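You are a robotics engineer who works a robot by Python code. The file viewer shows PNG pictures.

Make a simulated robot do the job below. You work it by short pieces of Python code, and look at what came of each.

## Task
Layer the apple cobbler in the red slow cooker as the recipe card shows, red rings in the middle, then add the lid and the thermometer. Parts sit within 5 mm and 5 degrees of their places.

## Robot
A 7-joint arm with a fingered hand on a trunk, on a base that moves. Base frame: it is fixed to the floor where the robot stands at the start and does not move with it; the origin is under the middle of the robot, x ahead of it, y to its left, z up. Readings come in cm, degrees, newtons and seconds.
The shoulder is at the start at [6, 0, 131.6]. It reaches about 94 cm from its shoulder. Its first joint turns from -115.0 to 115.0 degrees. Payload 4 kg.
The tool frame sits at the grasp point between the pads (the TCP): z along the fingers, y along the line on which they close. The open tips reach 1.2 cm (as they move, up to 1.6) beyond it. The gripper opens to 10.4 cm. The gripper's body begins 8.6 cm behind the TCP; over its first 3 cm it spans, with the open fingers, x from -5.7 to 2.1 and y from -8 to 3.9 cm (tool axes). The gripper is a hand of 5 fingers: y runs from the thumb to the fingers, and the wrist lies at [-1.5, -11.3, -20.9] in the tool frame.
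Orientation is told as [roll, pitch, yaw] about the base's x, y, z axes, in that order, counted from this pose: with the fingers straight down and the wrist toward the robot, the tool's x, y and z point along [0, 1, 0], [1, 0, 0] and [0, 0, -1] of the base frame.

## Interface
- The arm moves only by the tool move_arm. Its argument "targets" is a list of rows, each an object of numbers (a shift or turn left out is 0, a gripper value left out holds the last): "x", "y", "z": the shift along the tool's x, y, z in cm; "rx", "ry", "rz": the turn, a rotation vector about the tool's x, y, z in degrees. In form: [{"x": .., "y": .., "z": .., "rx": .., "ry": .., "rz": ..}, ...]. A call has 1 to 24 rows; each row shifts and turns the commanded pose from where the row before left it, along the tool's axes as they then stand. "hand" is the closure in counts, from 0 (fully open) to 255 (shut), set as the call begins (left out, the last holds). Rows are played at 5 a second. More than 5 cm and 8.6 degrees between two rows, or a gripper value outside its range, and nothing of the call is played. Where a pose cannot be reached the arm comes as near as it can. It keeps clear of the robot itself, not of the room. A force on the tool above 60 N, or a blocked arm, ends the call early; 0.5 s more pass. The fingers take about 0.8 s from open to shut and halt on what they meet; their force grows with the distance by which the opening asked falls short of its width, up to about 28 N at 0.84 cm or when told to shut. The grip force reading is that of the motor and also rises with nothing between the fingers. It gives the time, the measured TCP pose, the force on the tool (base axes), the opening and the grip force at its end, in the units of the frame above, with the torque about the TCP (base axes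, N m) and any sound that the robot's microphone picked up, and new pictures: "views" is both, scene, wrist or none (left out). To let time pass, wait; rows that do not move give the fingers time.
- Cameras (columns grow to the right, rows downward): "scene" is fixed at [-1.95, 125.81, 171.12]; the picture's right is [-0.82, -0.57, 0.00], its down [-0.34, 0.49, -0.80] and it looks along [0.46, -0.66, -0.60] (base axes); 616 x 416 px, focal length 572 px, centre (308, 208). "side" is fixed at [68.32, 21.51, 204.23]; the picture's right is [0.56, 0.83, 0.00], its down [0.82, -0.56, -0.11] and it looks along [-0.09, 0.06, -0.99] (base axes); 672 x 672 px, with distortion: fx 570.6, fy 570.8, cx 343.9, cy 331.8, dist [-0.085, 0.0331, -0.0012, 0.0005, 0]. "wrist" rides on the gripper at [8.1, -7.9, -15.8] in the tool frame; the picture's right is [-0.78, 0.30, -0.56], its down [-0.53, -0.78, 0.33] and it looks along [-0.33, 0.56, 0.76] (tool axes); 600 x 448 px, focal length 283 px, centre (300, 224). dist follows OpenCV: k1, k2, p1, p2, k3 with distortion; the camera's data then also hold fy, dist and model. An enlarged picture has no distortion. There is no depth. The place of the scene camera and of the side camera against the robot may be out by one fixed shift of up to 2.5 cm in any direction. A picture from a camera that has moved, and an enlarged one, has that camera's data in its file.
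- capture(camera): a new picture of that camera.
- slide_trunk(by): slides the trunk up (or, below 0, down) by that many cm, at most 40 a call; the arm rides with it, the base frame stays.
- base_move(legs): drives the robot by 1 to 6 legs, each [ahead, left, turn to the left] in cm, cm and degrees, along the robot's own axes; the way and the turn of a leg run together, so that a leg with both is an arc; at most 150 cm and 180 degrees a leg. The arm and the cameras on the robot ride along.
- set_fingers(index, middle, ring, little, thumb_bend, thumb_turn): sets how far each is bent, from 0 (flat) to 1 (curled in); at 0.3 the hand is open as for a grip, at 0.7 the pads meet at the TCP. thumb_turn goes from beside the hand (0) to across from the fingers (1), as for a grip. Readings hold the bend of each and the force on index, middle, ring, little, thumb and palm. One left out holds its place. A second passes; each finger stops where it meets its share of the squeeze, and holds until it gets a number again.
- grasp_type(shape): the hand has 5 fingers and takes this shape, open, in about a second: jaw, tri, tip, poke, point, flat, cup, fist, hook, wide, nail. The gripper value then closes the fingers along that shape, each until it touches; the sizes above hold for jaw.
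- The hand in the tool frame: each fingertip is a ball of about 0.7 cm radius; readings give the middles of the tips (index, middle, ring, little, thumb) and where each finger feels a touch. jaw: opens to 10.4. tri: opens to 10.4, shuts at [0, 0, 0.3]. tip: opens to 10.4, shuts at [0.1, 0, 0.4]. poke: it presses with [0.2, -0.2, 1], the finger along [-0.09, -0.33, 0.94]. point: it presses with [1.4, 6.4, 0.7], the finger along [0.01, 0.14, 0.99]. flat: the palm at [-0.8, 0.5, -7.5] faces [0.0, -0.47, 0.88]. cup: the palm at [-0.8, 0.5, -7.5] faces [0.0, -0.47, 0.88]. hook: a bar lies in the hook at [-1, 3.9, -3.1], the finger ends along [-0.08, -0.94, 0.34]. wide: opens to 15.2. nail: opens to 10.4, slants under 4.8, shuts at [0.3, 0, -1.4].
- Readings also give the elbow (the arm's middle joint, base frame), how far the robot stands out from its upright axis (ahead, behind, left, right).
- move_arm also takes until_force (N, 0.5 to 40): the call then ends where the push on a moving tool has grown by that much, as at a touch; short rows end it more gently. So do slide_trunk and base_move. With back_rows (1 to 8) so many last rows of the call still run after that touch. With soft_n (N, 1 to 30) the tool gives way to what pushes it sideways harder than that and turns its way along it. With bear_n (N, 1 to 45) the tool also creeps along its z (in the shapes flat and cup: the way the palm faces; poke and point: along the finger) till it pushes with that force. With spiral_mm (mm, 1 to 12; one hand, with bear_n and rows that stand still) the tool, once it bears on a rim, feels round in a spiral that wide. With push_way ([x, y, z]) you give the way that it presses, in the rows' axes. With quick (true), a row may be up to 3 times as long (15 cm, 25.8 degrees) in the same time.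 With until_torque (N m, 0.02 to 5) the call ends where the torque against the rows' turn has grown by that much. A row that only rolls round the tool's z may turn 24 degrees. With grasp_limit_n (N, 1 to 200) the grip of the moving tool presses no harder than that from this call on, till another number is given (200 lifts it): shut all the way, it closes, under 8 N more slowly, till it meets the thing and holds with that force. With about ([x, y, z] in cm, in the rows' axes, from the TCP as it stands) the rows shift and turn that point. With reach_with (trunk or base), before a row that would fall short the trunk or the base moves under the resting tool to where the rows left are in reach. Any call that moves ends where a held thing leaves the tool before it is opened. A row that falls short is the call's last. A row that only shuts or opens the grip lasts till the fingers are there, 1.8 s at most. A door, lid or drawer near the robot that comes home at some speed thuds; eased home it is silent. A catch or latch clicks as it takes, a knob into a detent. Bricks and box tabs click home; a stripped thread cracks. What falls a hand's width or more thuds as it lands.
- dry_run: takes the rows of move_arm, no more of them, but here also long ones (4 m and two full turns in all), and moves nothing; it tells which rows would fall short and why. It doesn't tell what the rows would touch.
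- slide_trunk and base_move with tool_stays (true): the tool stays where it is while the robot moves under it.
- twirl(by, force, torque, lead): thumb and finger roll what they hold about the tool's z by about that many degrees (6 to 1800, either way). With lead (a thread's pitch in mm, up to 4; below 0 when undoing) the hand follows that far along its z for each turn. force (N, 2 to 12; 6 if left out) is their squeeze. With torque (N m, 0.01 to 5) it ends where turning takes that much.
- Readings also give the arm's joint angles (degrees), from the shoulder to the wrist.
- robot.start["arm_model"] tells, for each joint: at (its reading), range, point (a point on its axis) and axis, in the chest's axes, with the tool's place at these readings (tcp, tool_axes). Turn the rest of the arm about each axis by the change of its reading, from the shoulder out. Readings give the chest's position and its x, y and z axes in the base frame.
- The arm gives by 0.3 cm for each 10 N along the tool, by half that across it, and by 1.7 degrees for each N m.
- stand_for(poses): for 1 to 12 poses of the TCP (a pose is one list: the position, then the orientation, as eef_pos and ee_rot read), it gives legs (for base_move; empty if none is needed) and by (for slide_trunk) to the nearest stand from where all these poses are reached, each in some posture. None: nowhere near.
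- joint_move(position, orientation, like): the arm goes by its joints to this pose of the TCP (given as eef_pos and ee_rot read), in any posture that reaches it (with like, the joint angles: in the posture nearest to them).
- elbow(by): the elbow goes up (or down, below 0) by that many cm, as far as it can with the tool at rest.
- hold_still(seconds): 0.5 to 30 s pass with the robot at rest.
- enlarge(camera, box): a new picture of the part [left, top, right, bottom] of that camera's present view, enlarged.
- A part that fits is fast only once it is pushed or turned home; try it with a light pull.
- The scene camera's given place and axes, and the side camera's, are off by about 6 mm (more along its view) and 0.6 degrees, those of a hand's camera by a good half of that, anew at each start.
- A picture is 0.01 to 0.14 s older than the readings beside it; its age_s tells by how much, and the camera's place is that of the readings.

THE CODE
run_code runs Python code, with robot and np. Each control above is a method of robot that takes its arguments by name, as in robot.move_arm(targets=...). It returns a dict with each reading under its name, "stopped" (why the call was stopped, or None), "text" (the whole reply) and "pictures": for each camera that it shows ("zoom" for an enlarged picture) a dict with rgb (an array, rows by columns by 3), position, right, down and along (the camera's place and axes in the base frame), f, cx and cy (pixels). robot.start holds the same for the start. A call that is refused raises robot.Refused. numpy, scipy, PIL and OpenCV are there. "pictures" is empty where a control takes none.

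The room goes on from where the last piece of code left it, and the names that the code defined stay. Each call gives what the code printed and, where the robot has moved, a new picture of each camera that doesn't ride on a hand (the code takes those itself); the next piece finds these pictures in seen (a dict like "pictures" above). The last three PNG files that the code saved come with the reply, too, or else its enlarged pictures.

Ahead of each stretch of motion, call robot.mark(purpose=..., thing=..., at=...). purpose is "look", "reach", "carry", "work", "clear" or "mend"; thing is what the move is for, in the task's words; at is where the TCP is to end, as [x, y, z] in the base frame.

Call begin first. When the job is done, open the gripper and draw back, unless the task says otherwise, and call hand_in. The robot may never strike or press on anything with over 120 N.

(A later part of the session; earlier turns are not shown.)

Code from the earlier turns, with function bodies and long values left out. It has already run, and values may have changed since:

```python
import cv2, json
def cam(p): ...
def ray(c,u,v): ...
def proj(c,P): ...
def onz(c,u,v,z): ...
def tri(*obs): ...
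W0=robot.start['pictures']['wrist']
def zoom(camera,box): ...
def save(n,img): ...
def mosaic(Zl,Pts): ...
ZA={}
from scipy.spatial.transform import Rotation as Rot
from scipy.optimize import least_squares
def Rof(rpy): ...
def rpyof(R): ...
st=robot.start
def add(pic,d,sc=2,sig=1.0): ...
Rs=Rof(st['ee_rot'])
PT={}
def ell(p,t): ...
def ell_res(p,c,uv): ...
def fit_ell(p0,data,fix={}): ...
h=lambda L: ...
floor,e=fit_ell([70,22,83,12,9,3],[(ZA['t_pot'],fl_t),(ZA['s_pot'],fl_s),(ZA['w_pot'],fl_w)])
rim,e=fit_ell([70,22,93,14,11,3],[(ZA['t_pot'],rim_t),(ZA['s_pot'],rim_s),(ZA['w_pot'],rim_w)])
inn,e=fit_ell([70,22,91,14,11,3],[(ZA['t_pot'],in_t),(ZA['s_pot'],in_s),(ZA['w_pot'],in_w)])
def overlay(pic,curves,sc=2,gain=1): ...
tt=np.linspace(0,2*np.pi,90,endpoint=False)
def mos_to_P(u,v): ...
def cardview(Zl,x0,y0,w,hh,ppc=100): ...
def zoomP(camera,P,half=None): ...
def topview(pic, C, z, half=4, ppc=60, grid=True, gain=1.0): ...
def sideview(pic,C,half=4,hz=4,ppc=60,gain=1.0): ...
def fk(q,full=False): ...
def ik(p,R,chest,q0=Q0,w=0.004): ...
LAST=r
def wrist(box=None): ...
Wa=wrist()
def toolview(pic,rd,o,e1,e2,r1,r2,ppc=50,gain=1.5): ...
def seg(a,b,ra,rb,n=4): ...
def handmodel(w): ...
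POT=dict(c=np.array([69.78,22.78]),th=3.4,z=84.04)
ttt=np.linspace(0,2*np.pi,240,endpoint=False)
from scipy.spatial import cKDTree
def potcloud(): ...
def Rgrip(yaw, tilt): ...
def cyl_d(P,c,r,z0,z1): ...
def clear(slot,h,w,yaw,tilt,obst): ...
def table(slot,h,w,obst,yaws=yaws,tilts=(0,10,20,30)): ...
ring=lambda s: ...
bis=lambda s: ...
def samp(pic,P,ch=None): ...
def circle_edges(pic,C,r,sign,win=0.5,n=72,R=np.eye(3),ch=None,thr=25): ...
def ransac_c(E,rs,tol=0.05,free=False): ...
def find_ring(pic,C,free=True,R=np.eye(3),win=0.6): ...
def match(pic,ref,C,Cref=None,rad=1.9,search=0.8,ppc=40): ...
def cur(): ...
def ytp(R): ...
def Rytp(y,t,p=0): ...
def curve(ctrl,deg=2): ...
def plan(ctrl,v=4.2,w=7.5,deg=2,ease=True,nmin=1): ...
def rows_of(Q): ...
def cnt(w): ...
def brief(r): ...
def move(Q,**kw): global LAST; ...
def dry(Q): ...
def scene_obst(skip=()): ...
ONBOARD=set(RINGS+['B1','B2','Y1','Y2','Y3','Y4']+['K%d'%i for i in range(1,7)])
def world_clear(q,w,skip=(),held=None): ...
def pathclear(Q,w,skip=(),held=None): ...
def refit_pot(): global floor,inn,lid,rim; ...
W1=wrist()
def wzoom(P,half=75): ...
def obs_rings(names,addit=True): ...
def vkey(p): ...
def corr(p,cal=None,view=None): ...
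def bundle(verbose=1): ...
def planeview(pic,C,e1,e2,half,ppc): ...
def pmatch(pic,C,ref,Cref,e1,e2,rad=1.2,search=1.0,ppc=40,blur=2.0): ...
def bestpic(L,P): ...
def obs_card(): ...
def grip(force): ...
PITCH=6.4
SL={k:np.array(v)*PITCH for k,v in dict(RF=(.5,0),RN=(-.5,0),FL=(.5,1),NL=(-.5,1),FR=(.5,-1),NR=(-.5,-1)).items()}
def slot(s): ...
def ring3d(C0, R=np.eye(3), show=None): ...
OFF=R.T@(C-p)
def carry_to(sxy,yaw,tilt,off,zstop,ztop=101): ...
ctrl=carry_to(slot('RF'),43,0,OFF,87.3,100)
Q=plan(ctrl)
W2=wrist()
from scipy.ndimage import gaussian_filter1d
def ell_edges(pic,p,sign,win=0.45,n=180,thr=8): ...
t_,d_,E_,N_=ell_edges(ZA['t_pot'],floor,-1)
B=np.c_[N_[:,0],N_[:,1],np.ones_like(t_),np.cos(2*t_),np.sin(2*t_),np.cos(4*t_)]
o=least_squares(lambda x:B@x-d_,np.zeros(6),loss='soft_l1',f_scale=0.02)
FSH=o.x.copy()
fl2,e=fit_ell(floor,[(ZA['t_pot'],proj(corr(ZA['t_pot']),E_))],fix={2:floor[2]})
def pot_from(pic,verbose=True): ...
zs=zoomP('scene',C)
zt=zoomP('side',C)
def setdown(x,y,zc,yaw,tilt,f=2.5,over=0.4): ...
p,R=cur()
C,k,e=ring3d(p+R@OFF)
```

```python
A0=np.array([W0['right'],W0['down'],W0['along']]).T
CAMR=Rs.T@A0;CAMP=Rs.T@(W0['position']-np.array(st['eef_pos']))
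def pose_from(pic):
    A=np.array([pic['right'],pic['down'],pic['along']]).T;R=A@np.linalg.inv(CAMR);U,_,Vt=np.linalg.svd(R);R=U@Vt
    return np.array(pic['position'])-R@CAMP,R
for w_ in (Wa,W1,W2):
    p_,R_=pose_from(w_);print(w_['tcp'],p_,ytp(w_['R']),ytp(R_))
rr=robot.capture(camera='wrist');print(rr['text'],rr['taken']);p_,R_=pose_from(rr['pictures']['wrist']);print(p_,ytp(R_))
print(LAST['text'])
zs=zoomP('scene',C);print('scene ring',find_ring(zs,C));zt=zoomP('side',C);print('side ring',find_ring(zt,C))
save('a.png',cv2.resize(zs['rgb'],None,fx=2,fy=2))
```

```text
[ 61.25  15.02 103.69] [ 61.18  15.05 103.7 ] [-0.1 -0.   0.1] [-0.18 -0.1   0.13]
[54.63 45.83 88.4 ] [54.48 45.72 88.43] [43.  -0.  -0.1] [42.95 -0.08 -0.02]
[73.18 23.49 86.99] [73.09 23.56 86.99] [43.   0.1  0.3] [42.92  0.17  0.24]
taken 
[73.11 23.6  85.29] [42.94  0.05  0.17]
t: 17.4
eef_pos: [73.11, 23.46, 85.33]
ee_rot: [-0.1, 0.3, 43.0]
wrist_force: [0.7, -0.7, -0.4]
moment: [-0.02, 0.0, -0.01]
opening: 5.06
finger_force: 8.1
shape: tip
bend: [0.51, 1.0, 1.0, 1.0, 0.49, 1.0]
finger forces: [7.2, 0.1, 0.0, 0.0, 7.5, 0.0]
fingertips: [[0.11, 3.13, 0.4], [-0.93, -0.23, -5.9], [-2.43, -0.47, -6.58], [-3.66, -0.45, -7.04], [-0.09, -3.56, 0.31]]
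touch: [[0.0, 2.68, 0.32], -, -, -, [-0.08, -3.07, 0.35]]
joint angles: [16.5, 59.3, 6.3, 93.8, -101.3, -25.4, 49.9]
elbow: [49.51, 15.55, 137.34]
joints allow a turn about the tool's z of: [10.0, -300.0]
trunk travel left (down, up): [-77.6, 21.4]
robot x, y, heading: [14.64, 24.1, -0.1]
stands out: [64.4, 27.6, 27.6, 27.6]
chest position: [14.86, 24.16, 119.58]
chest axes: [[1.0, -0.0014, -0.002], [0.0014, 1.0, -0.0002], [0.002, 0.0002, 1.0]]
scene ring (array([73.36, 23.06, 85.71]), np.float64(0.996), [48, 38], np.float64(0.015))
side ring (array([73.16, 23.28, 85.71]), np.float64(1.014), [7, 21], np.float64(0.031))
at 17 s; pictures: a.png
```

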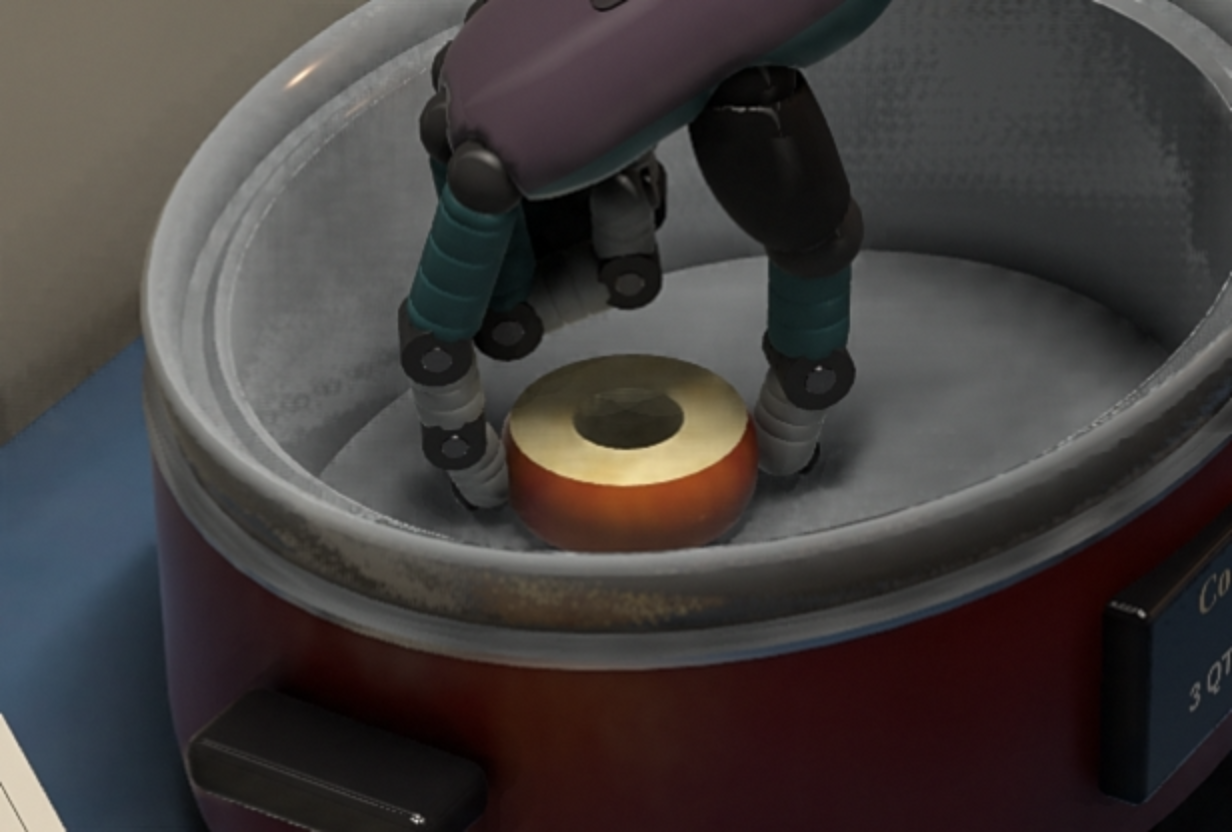

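```python
r=move([dict(z=0.15),dict(z=0.15),dict(z=0.1),dict(x=0),dict(x=0),dict(x=0)],until_force=2)
print(r['text'])
```

```text
t 18.6 p [73.18 23.44 85.2 ] ytp [43.   0.1  0.3] F [0.1, 0.0, 0.2] open 5.06 grip 7.6 [7.5, 0.0, 0.0, 0.1, 7.6, 0.0] stop stopped in row 4: the force on the tool changed by as much as was asked; the commanded pose now lies on the row's line, as far along as the tool got
   > touch: [[-0.07, 2.67, 0.41], -, -, -, [0.06, -3.02, 0.33]]
   > joints allow a turn about the tool's z of: [10.0, -300.0]
   > stopped in row 4: the force on the tool changed by as much as was asked; the commanded pose now lies on the row's line, as far along as the tool got
   q [16.5, 59.6, 6.2, 93.6, -101.2, -25.4, 49.8] tips [0.05, 3.06, 0.37] [0.02, -3.61, 0.36]
t: 18.6
eef_pos: [73.18, 23.44, 85.2]
ee_rot: [-0.1, 0.3, 43.0]
wrist_force: [0.1, 0.0, 0.2]
moment: [-0.01, 0.05, -0.02]
opening: 5.06
finger_force: 7.6
shape: tip
bend: [0.51, 1.0, 1.0, 1.0, 0.49, 1.0]
finger forces: [7.5, 0.0, 0.0, 0.1, 7.6, 0.0]
fingertips: [[0.05, 3.06, 0.37], [-0.93, -0.23, -5.9], [-2.43, -0.47, -6.58], [-3.66, -0.45, -7.04], [0.02, -3.61, 0.36]]
touch: [[-0.07, 2.67, 0.41], -, -, -, [0.06, -3.02, 0.33]]
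joint angles: [16.5, 59.6, 6.2, 93.6, -101.2, -25.4, 49.8]
elbow: [49.51, 15.59, 137.65]
joints allow a turn about the tool's z of: [10.0, -300.0]
trunk travel left (down, up): [-77.5, 21.5]
robot x, y, heading: [14.64, 24.1, -0.1]
stands out: [64.4, 27.6, 27.6, 27.6]
chest position: [14.85, 24.16, 119.57]
chest axes: [[1.0, -0.0013, -0.0019], [0.0013, 1.0, -0.0002], [0.0019, 0.0002, 1.0]]
stopped in row 4: the force on the tool changed by as much as was asked; the commanded pose now lies on the row's line, as far along as the tool got
at 19 s; pictures: scene, side
```

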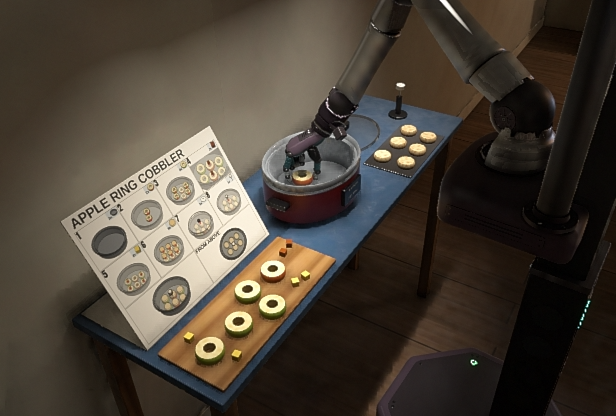

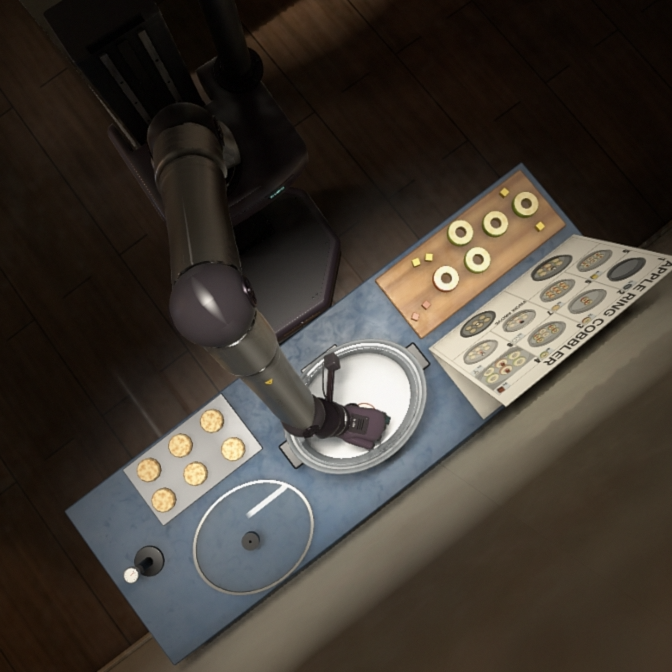

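```python
robot.mark(purpose="clear",thing="red apple ring",at=[73.2,23.4,100])
r=move([dict(x=0)],hand=cnt(6.7))
d=robot.dry_run(targets=[dict(x=0)]);print(d.keys(),d['text'])
p,R=cur();print(p+np.array(r['fingertips'])@R.T)
for row in [dict(z=-30),dict(x=20),dict(y=-15,z=-10)]:
    d=robot.dry_run(targets=[row]);print(d['text']);print(p+(np.array(r['fingertips'])[[0,4]]+[row.get(k,0) for k in 'xyz'])@R.T)
```

```text
t 20.0 p [73.18 23.45 85.21] ytp [43.   0.1  0.3] F [-0.4, -0.3, -1.2] open 6.91 grip 0.1 [0.1, 0.0, 0.0, 0.0, 0.0, 0.0] stop None
   > mean force: [-0.11, 0.06, 0.14]
   > joints allow a turn about the tool's z of: [10.0, -300.0]
   q [16.5, 59.5, 6.2, 93.6, -101.2, -25.4, 49.7] tips [0.04, 4.11, 0.37] [0.0, -4.12, 0.28]
dict_keys(['stopped', 'text', 'every row is in reach', 'fingertips at the last pose, as now bent (base frame)', 'pictures']) every row is in reach
fingertips at the last pose, as now bent (base frame): [[76.2, 26.3, 84.7], [73.5, 22.6, 89.8], [74.4, 21.3, 90.7], [75.1, 20.4, 91.3], [70.1, 20.7, 84.8]]
[[76.16 26.28 84.82]
 [73.48 22.52 89.93]
 [74.32 21.13 90.9 ]
 [75.06 20.31 91.38]
 [70.17 20.64 84.95]]
every row is in reach
fingertips at the last pose, as now bent (base frame): [[76.2, 26.4, 114.7], [73.5, 22.7, 119.8], [74.4, 21.4, 120.7], [75.0, 20.5, 121.3], [70.1, 20.8, 114.8]]
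[[ 76.24  26.43 114.82]
 [ 70.25  20.78 114.95]]
every row is in reach
fingertips at the last pose, as now bent (base frame): [[62.6, 41.0, 84.6], [59.9, 37.3, 89.7], [60.8, 35.9, 90.7], [61.4, 35.0, 91.3], [56.5, 35.3, 84.7]]
[[62.52 40.91 84.78]
 [56.53 35.27 84.92]]
every row is in reach
fingertips at the last pose, as now bent (base frame): [[65.2, 16.1, 94.7], [62.5, 12.4, 99.8], [63.4, 11.1, 100.8], [64.1, 10.2, 101.4], [59.2, 10.5, 94.8]]
[[65.21 16.1  94.9 ]
 [59.22 10.46 95.03]]
at 20 s; pictures: scene, side
```

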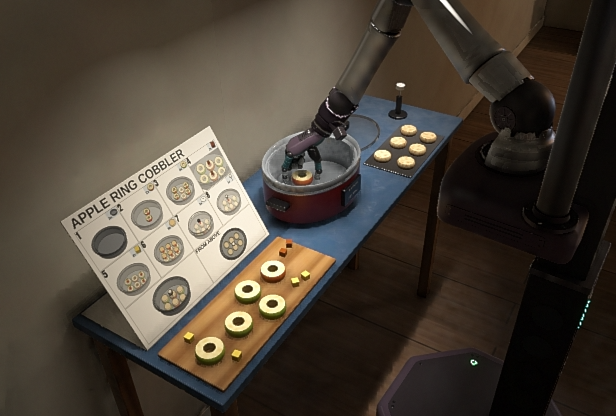

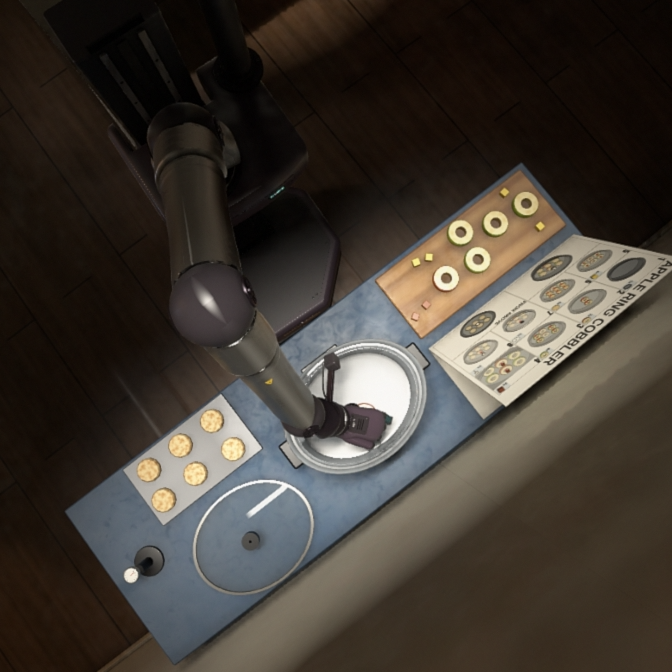

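```python
def goto_ctrl(x,y,zstop,yaw,tilt,ztop=99):
    p,R=cur();y0=ytp(R)
    return [[p[0],p[1],max(p[2]+5,93),y0[0],y0[1]],[p[0]*.9+x*.1,p[1]*.9+y*.1,ztop+1,y0[0]*.85+yaw*.15,y0[1]*.85+tilt*.15],[x*.85+p[0]*.15,y*.85+p[1]*.15,ztop,yaw*.85+y0[0]*.15,tilt],[x,y,zstop+5,yaw,tilt],[x,y,zstop,yaw,tilt]]
PLACED={}
def check_ring(s,z=85.85):
    C0=np.array([*slot(s),z]);zt=zoomP('side',C0);C,sc,k,e=find_ring(zt,C0)
    a=np.radians(POT['th']);d=C[:2]-fl2[:2];loc=np.array([[np.cos(a),np.sin(a)],[-np.sin(a),np.cos(a)]])@d
    print(s,C,'in crock',loc,'err',loc-SL[s],sc,k,e);return C,zt
x,y=PT['R2'][:2]
Q=plan(goto_ctrl(x,y,86,45,0));pathclear(Q,6.9);dry(Q)
robot.mark(purpose="reach",thing="red apple ring",at=[float(x),float(y),82.55])
move(Q)
PLACED['RF'],zt=check_ring('RF')
_w=wrist
def wrist(box=None):
    p=_w(box);p['tcp'],p['R']=pose_from(p);return p
obs_rings(['R2','G1','G2','G3','G4'])
```

```text
clear pot/card/parts [1.7 7.6 2. ]
14 every row is in reach
fingertips at the last pose, as now bent (base frame): [[61.9, 57.7, 85.5], [59.3, 53.9, 90.6], [60.2, 52.6, 91.5], [60.9, 51.7, 92.1], [56.0, 51.9, 85.6]]
t 23.4 p [59.01 55.12 86.08] ytp [44.8  0.1 -0.1] F [-0.4, -0.5, 0.7] open 6.91 grip 0.0 [0.0, 0.0, 0.0, 0.0, 0.1, 0.0] stop None
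   > joints allow a turn about the tool's z of: [210.0, -330.0]
   q [-45.4, 53.8, -12.2, 110.5, -29.6, -24.4, 27.9] tips [0.04, 4.11, 0.37] [0.0, -4.12, 0.28]
RF [73.14 23.28 85.85] in crock [3.08 0.03] err [-0.12  0.03] 0.996 [72, 72] 0.012
R2 [ 0.08 -0.16  0.  ] 1.001 [57, 64] 0.014
G1 [ 0.07 -0.11  0.  ] 1.0 [72, 72] 0.013
G2 [ 0.04 -0.11  0.  ] 1.001 [72, 72] 0.014
G3 [ 0.06 -0.08  0.  ] 0.999 [72, 72] 0.013
G4 [ 0.07 -0.07  0.  ] 0.997 [54, 44] 0.014
at 23 s; pictures: scene, side, 144_zoom.png, 145_zoom.png, 146_zoom.png
```

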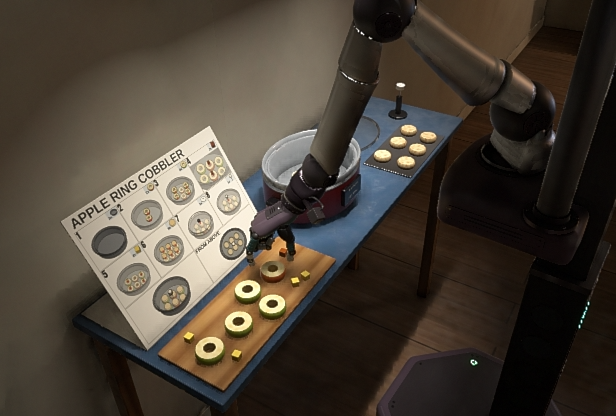

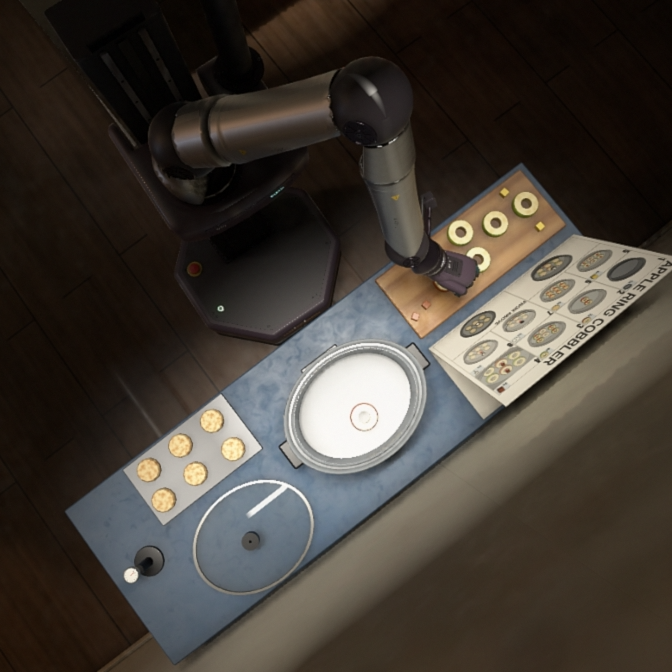

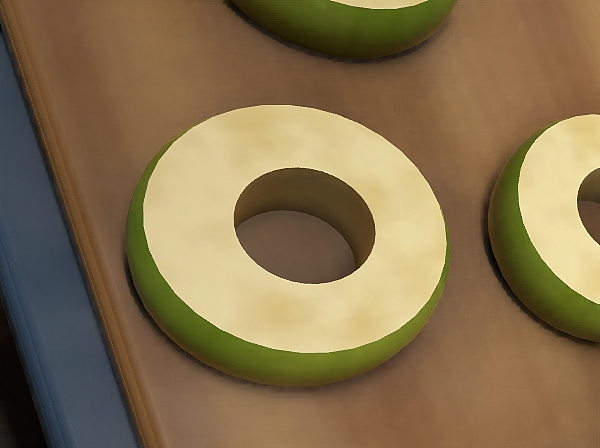

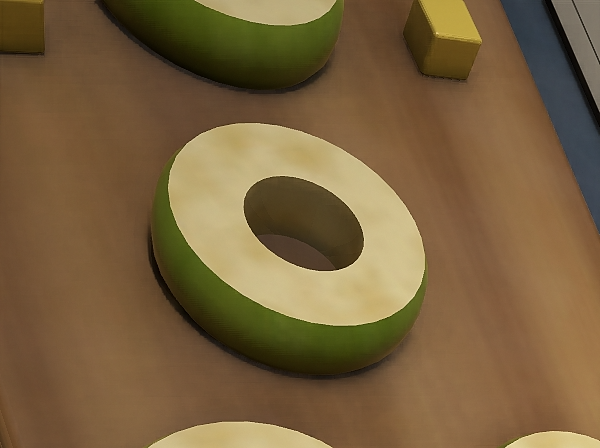

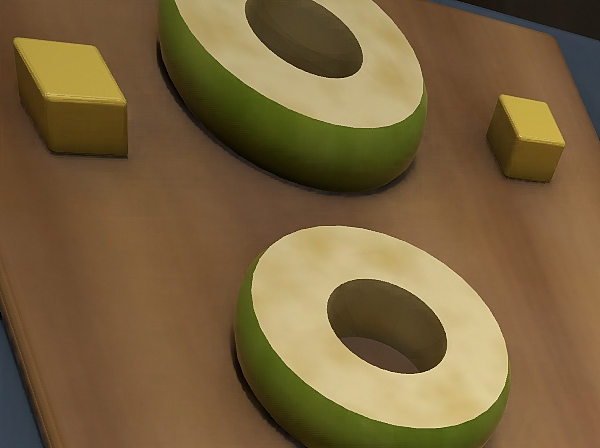

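```python
def cur_avg():
    p,R=cur();w_=wrist();R2=Rot.from_matrix([R,w_['R']]).mean().as_matrix();return (p+w_['tcp'])/2,R2
def touch_mid():
    T=LAST['touch'];T=T if not isinstance(T,str) else json.loads(T.replace(' -,',' null,').replace(' -]',' null]'))
    return np.array(T[0],float),np.array(T[4],float)
print(r.get('touch'))
def inhand_ring(tilt):
    # the ring's top centre in the tool frame
    p,R=cur();up=Rytp(0,tilt).T@[0,0,1];z=wzoom(p+R@(up*0.6),80);C0=z['tcp']+z['R']@(up*ZTOP)
    Rl=z['R']@Rytp(0,tilt).T
    C,s,k,e=find_ring(z,C0,R=Rl);o=z['R'].T@(C-z['tcp']);print('  vision',o,s,k,e);return o
robot.mark(purpose="reach",thing="red apple ring",at=[59.0,54.66,82.55])
move(plan([[59.0,54.66,84.3,45,0],[59.0,54.66,82.55,45,0]],v=2))
r=grip(8);print(r['touch'])
ZTOP=83.14-cur()[0][2];OFF=inhand_ring(0)
```

```text
None
t 24.5 p [59.05 54.51 82.48] ytp [45.2  0.2  0. ] F [-0.9, -0.5, -0.1] open 6.91 grip 0.0 [0.0, 0.0, 0.0, 0.0, 0.0, 0.1] stop None
   > joints allow a turn about the tool's z of: [210.0, -330.0]
   q [-46.3, 60.2, -13.9, 108.3, -28.1, -28.8, 27.6] tips [0.04, 4.11, 0.37] [0.0, -4.12, 0.28]
t 26.2 p [59.04 54.51 82.46] ytp [45.3  0.2  0. ] F [0.4, -0.3, 0.5] open 4.96 grip 7.5 [8.1, 0.0, 0.0, 0.1, 7.7, 0.0] stop None
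   > mean force: [0.1, 0.06, 0.21]
   > touch: [[0.0, 2.59, 0.47], -, -, -, [-0.1, -3.03, 0.31]]
   > joints allow a turn about the tool's z of: [210.0, -330.0]
   q [-46.3, 60.3, -13.9, 108.3, -28.0, -28.8, 27.5] tips [-0.01, 3.09, 0.4] [0.03, -3.5, 0.28]
[[0.0, 2.59, 0.47], None, None, None, [-0.1, -3.03, 0.31]]
  vision [ 0.01 -0.   -0.68] 0.998 [45, 50] 0.021
at 26 s; pictures: scene, side, 150_zoom.png
```

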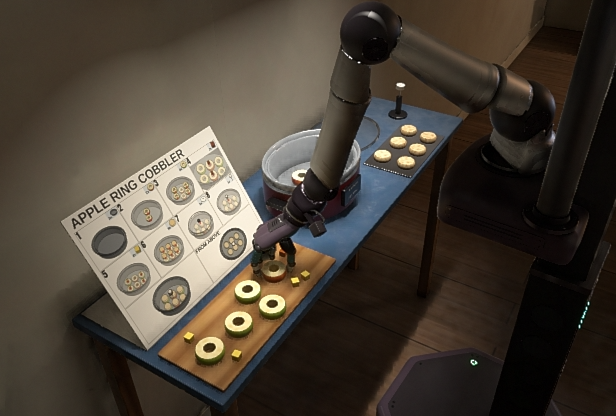

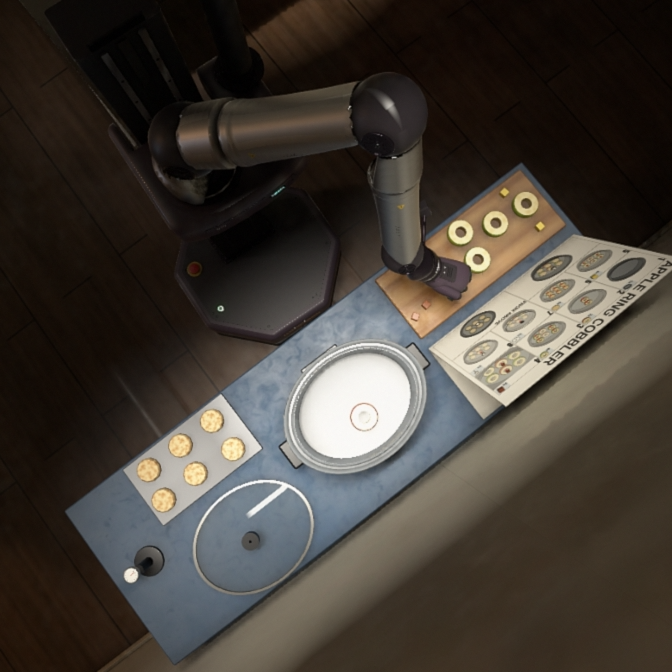

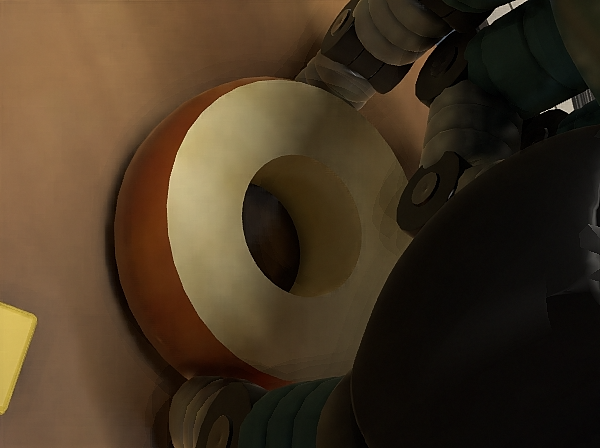

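```python
ONBOARD.discard('R2');OFF=OFF+[0,-0.12,0]
ctrl=carry_to(slot('RN'),45,0,OFF,88,100);Q=plan(ctrl);pathclear(Q[1:],5.7,held=2.9);dry(Q)
robot.mark(purpose="carry",thing="red apple ring",at=[float(ctrl[-1][0]),float(ctrl[-1][1]),85.2])
move(Q)
def survey_ring(s,tilt):
    o=inhand_ring(tilt);p,R=cur_avg();C=p+R@(o+[0,-0.1,0]);print('  ring',C,'target',slot(s),'tcp',p)
    w_=wrist();print('  pot by wrist',pot_from(w_))
    for k_,P in PLACED.items():
        z=wzoom(P,80)
        if z is not None:
            C2,sc,k,e=find_ring(z,P);print('  ',k_,'by wrist',C2-P,sc,k,e)
    zs=zoomP('scene',C);zt=zoomP('side',C);print('  scene',find_ring(zs,C),'\n  side',find_ring(zt,C))
    save('a.png',np.clip(w_['rgb']*1.2,0,255));save('b.png',zs['rgb'])
    return C,p
C,p=survey_ring('RN',0)
```

```text
clear pot/card/parts [2.8 7.6 2.7]
15 every row is in reach
fingertips at the last pose, as now bent (base frame): [[69.0, 25.0, 87.4], [67.3, 22.0, 93.2], [68.1, 20.6, 94.0], [68.8, 19.7, 94.6], [64.4, 20.4, 87.5]]
t 29.8 p [67.02 22.88 87.74] ytp [44.9 -0.  -0.1] F [-0.6, 0.3, -1.1] open 4.96 grip 8.2 [7.6, 0.1, 0.1, 0.2, 7.6, 0.0] stop None
   > touch: [[-0.01, 2.65, 0.39], -, -, -, [-0.14, -2.84, 0.31]]
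   > joints allow a turn about the tool's z of: [10.0, -290.0]
   q [20.0, 51.8, 6.2, 106.5, -95.4, -27.4, 38.9] tips [-0.01, 3.09, 0.4] [0.03, -3.5, 0.28]
  vision [ 0.03  0.01 -0.68] 0.998 [48, 44] 0.014
  ring [66.93 22.82 88.38] target [66.88 22.92] tcp [67.01 22.86 87.7 ]
  pot by wrist (array([70.2 , 23.07, 83.82]), 94, 138)
   RF by wrist [0.01 0.02 0.  ] 0.992 [22, 1] 0.026
  scene (array([66.91, 22.59, 88.38]), np.float64(0.997), [49, 38], np.float64(0.016)) 
  side (array([66.7 , 22.85, 88.38]), np.float64(0.988), [4, 19], np.float64(0.022))
at 30 s; pictures: scene, side, a.png, b.png
```

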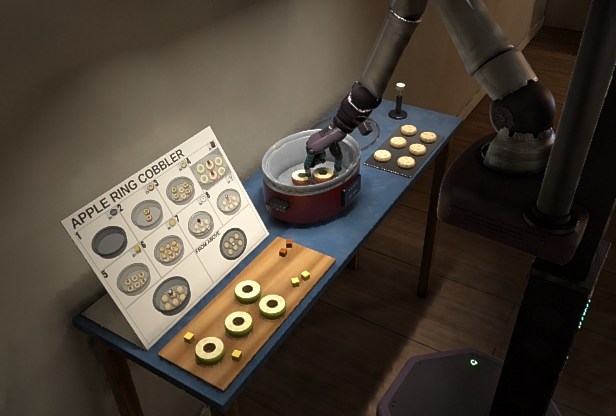

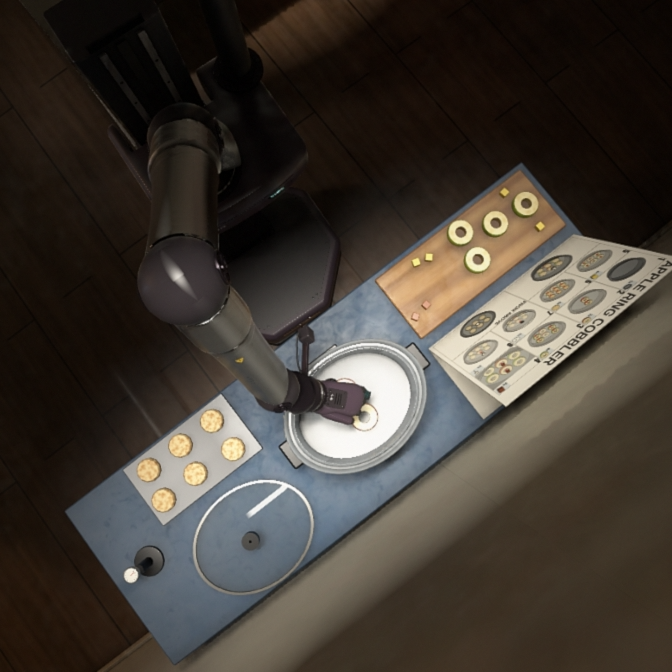

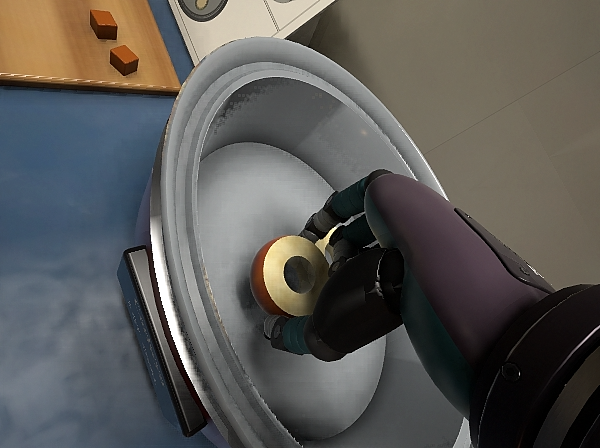

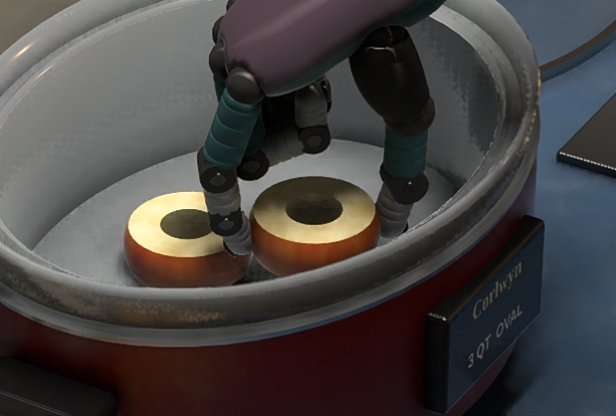

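```python
def setdown(dx,dy,zc,yaw,tilt,f=2.5,over=0.5):
    p,R=cur();zs=[];z=p[2]
    while z>zc-over+0.01:
        z=max(z-(0.5 if z-zc>0.75 else 0.25),zc-over);zs.append(z)
    zs+=[zs[-1]]*2;y0=ytp(R)
    Q=np.array([[*(p[:2]+np.array([dx,dy])*min(1,(i+1)/2)),zz,*(y0+(np.array([yaw,tilt,0])-y0)*min(1,(i+1)/2))] for i,zz in enumerate(zs)])
    return move(Q,until_force=f)
r=setdown(0.1,0.08,85.15,45,0)
assert r['stopped'] and abs(r['eef_pos'][2]-85.15)<0.35
robot.mark(purpose="clear",thing="red apple ring",at=[67,23,99])
r=move([dict(x=0)],hand=cnt(6.7))
ring=lambda s:(SL[s],2.9,0,2);bis=lambda s:(SL[s],2.52,2,3.9)
def potcloud():
    L=[]
    for z in np.arange(0,7.7,0.25):
        f=z/7.6;L.append(np.c_[(9.85+0.35*f)*np.cos(ttt),(12.5+0.35*f)*np.sin(ttt),np.full(240,z)])
    for d,z in [(0.3,7.65),(0.6,7.65),(0.8,7.9),(0.9,8.3),(1.0,8.8),(1.2,8.9),(1.5,8.9),(1.9,8.9)]:
        L.append(np.c_[(10.2+d)*np.cos(ttt),(12.85+d)*np.sin(ttt),np.full(240,z)])
    return cKDTree(np.vstack(L))
PC=potcloud()
def best(s,h,w,obst,yr,tr=range(-10,26,2)):
    L=sorted([(round(min(clear(s,h,w,y,t,obst)),2),y,t,np.round(clear(s,h,w,y,t,obst),2)) for y in yr for t in tr],key=lambda a:-a[0]);print(s,L[:3])
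red=[ring('RF'),ring('RN')]
best('FL',1.05,6.9,red,range(-60,0,3));best('NL',1.05,6.9,red+[ring('FL')],range(21,60,3))
best('FR',1.05,6.9,red,range(0,60,3));best('NR',1.05,6.9,red+[ring('FR')],range(-60,-20,3))
best('NR',1.05,6.9,red,range(-60,0,3));best('FR',1.05,6.9,red+[ring('NR')],range(21,60,3))
for n in ['G1','G2','G3','G4']:
    print(n,[(y,float(world_clear(np.array([*PT[n][:2],82.5,y,0,0]),6.9,[n])[2])) for y in range(-60,91,15)])
```

```text
t 32.2 p [66.88 22.84 85.06] ytp [44.8 -0.1 -0. ] F [-1.0, -0.5, -0.3] open 4.96 grip 8.0 [8.1, 0.1, 0.1, 0.1, 7.8, 0.0] stop stopped in row 9: the force on the tool changed by as much as was asked; the commanded pose now lies on the row's line, as far along as the tool got
   > touch: [[0.12, 2.57, 0.35], -, -, -, [0.01, -2.91, 0.25]]
   > joints allow a turn about the tool's z of: [250.0, -290.0]
   > stopped in row 9: the force on the tool changed by as much as was asked; the commanded pose now lies on the row's line, as far along as the tool got
   q [20.8, 56.2, 7.2, 105.0, -90.9, -26.5, 32.8] tips [-0.01, 3.09, 0.4] [0.03, -3.5, 0.28]
t 33.7 p [66.88 22.85 85.08] ytp [45.  -0.1  0. ] F [-0.7, 0.1, 1.0] open 7.08 grip 0.1 [0.1, 0.1, 0.0, 0.0, 0.1, 0.1] stop None
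   > mean force: [-0.02, -0.02, 0.15]
   > joints allow a turn about the tool's z of: [250.0, -290.0]
   q [20.8, 56.2, 7.2, 105.0, -90.9, -26.5, 32.8] tips [0.02, 4.12, 0.44] [-0.06, -4.26, 0.27]
FL [(np.float64(1.69), -33, -10, array([1.75, 1.69])), (np.float64(1.63), -33, -8, array([1.63, 1.74])), (np.float64(1.6), -36, -4, array([1.6, 1.6]))]
NL [(np.float64(0.8), 45, 8, array([1.3, 0.8])), (np.float64(0.8), 45, 10, array([1.05, 0.8 ])), (np.float64(0.8), 45, 12, array([0.81, 0.8 ]))]
FR [(np.float64(1.37), 24, 24, array([1.37, 1.51])), (np.float64(1.36), 27, 22, array([1.36, 1.4 ])), (np.float64(1.32), 24, 22, array([1.32, 1.6 ]))]
NR [(np.float64(0.53), -45, 10, array([0.57, 0.53])), (np.float64(0.48), -45, 12, array([0.77, 0.48])), (np.float64(0.43), -45, 14, array([0.98, 0.43]))]
NR [(np.float64(1.39), -30, 16, array([1.49, 1.39])), (np.float64(1.35), -30, 14, array([1.35, 1.45])), (np.float64(1.33), -30, 18, array([1.49, 1.33]))]
FR [(np.float64(0.48), 45, 12, array([0.65, 0.48])), (np.float64(0.44), 45, 10, array([0.44, 0.53])), (np.float64(0.43), 45, 14, array([0.86, 0.43]))]
G1 [(-60, 1.2), (-45, 0.9), (-30, -0.1), (-15, -0.8), (0, -1.0), (15, -0.5), (30, 0.4), (45, 1.5), (60, 2.6), (75, 3.0), (90, 2.1)]
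G2 [(-60, 2.0), (-45, 1.0), (-30, -0.0), (-15, -0.7), (0, -0.7), (15, -0.2), (30, 0.7), (45, 0.9), (60, 0.3), (75, 0.3), (90, 0.8)]
G3 [(-60, 1.3), (-45, 1.4), (-30, 2.0), (-15, 2.9), (0, 3.0), (15, 2.8), (30, 1.8), (45, 0.8), (60, 0.2), (75, 0.1), (90, 0.4)]
G4 [(-60, 1.6), (-45, 2.0), (-30, 1.0), (-15, 0.1), (0, -0.1), (15, -0.6), (30, -0.8), (45, 0.0), (60, 1.1), (75, 0.4), (90, 0.2)]
at 34 s; pictures: scene, side
```

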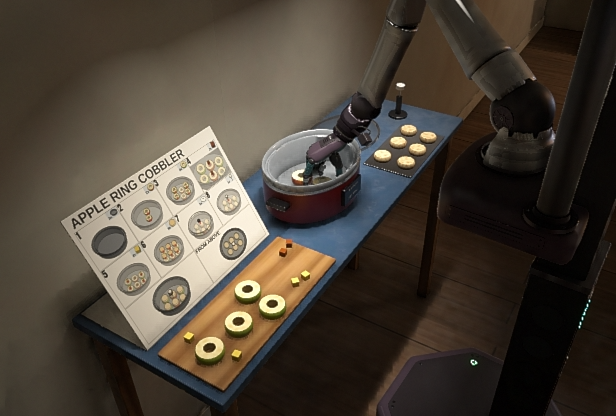

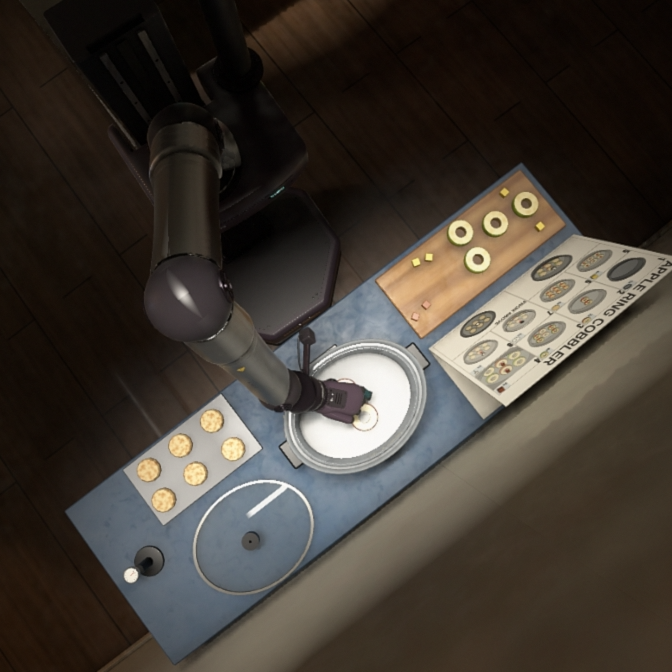

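```python
FK='fingertips at the last pose, as now bent (base frame)'
rng=np.random.default_rng(0)
def cmd_pose(n=8,verbose=False):
    p,R=cur();tips=np.array(LAST['fingertips']);D=[]
    for i in range(n):
        dw=np.array([rng.uniform(-12,6),rng.uniform(-25,25),rng.uniform(0,25)]) if i>1 else rng.uniform(0,1,3)
        d=R.T@dw;rv=np.array([0,0,rng.uniform(-60,60)])
        o=robot.dry_run(targets=[dict(zip(['x','y','z','rx','ry','rz'],map(float,(*d,*rv))))])
        if 'every row is in reach' in o: D.append((d,Rot.from_rotvec(np.radians(rv)).as_matrix(),np.array(o[FK])))
    def f(x):
        Rc=Rot.from_rotvec(np.radians(x[3:6])).as_matrix()@R;T=tips+x[6:].reshape(5,3)
        return np.concatenate([((p+x[:3]+(d+T@Rr.T)@Rc.T)-F).ravel()/0.03 for d,Rr,F in D]+[x[6:]/0.05])
    s=least_squares(f,np.zeros(21));x=s.x;Rc=Rot.from_rotvec(np.radians(x[3:6])).as_matrix()@R
    if verbose: print(len(D),'cmd-meas',x[:6],'rms',s.fun.std())
    return p+x[:3],Rc
for i in range(3): pc,Rc=cmd_pose(verbose=True)
print(pc,ytp(Rc),cur_avg()[0],ytp(cur_avg()[1]))
```

```text
8 cmd-meas [ 0.08  0.07 -0.04  0.04  0.03  0.01] rms 0.9093074974950985
8 cmd-meas [ 0.05  0.07 -0.03  0.    0.07  0.05] rms 0.9203561526625548
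8 cmd-meas [ 0.05  0.1  -0.05  0.07  0.09  0.01] rms 0.8643523229442039
[66.93 22.95 85.03] [45.01 -0.22  0.01] [66.93 22.87 85.1 ] [44.88 -0.09 -0.01]
at 34 s; pictures: scene, side
```

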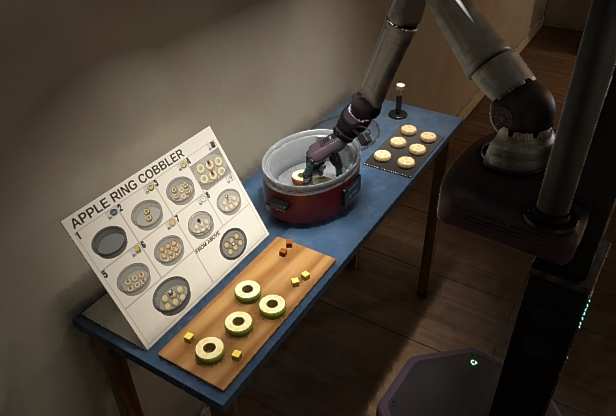

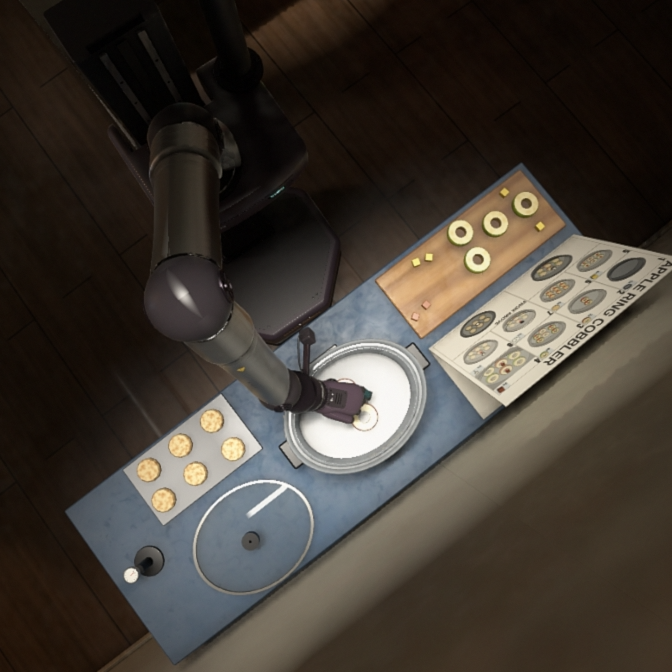

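```python
CMD=(pc,Rc)
def meas(): return np.array(LAST['eef_pos']),Rof(LAST['ee_rot'])
def cur(): return CMD[0].copy(),CMD[1].copy()
def cur_avg():
    p,R=meas();w_=wrist();R2=Rot.from_matrix([R,w_['R']]).mean().as_matrix();return (p+w_['tcp'])/2,R2
def move(Q,**kw):
    global LAST,CMD
    rows=rows_of(Q) if not isinstance(Q,list) else Q
    assert len(rows)<=24,len(rows)
    p,R=cur()
    for w in rows:
        p=p+R@[w.get(k,0) for k in 'xyz'];R=R@Rot.from_rotvec(np.radians([w.get(k,0) for k in ('rx','ry','rz')])).as_matrix()
    r=robot.move_arm(targets=rows,**kw);LAST=r;brief(r);CMD=(p,R)
    if r['stopped'] or any(k in kw for k in('until_force','bear_n','soft_n')) or np.linalg.norm(p-r['eef_pos'])>0.5:
        CMD=meas();CMD=cmd_pose(12)
    print('   meas-cmd',np.array(r['eef_pos'])-CMD[0],ytp(meas()[1])-ytp(CMD[1]))
    return r
def dry(Q):
    t=robot.dry_run(targets=rows_of(Q));ok='every row is in reach' in t
    if not ok: print(t['text'])
    return ok
best('NL',1.05,6.9,red,range(0,60,3));best('FL',1.05,6.9,red+[ring('NL')],range(-60,-20,3))
def approach(n,yaw,tilt,z,w,hand=None,thing='',zg=None,ztop=99,dxy=(0,0)):
    x,y=PT[n][:2]+dxy;Q=plan(goto_ctrl(x,y,z,yaw,tilt,ztop));print(len(Q),'rows');pathclear(Q,w);assert dry(Q)
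    robot.mark(purpose="reach",thing=thing,at=[float(x),float(y),float(zg or z)])
    return move(Q) if hand is None else move(Q,hand=hand)
approach('G1',52,0,86,7,thing='green apple ring',zg=82.55)
PLACED['RN'],zt=check_ring('RN');check_ring('RF')
obs_rings(['G1','G2','G3','G4'])
```

```text
NL [(np.float64(1.58), 33, 0, array([1.58, 1.6 ])), (np.float64(1.57), 33, -2, array([1.64, 1.57])), (np.float64(1.53), 33, -4, array([1.64, 1.53]))]
FL [(np.float64(0.8), -45, 8, array([1.39, 0.8 ])), (np.float64(0.8), -45, 10, array([1.16, 0.8 ])), (np.float64(0.8), -45, 12, array([0.93, 0.8 ]))]
16 rows
clear pot/card/parts [2.4 7.1 2. ]
t 37.6 p [59.64 62.89 86.01] ytp [52.2  0.2  0.1] F [-0.4, 0.0, -0.9] open 7.08 grip 0.0 [0.0, 0.1, 0.0, 0.1, 0.0, 0.0] stop None
   > joints allow a turn about the tool's z of: [190.0, -330.0]
   q [-50.8, 57.1, -12.1, 99.0, -44.9, -18.3, 43.0] tips [0.02, 4.12, 0.44] [-0.06, -4.26, 0.27]
   meas-cmd [0.14 0.01 0.01] [0.2 0.2 0.1]
RN [66.73 22.9  85.85] in crock [-3.35  0.02] err [-0.15  0.02] 0.995 [72, 72] 0.012
RF [73.14 23.29 85.85] in crock [3.08 0.03] err [-0.12  0.03] 0.996 [72, 72] 0.012
G1 [0.23 0.07 0.  ] 1.008 [52, 55] 0.016
G2 [0.16 0.08 0.  ] 1.008 [72, 72] 0.014
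G3 [0.19 0.17 0.  ] 1.006 [72, 72] 0.013
G4 [0.19 0.25 0.  ] 1.004 [72, 72] 0.013
at 38 s; pictures: scene, side, 196_zoom.png, 197_zoom.png, 198_zoom.png
```

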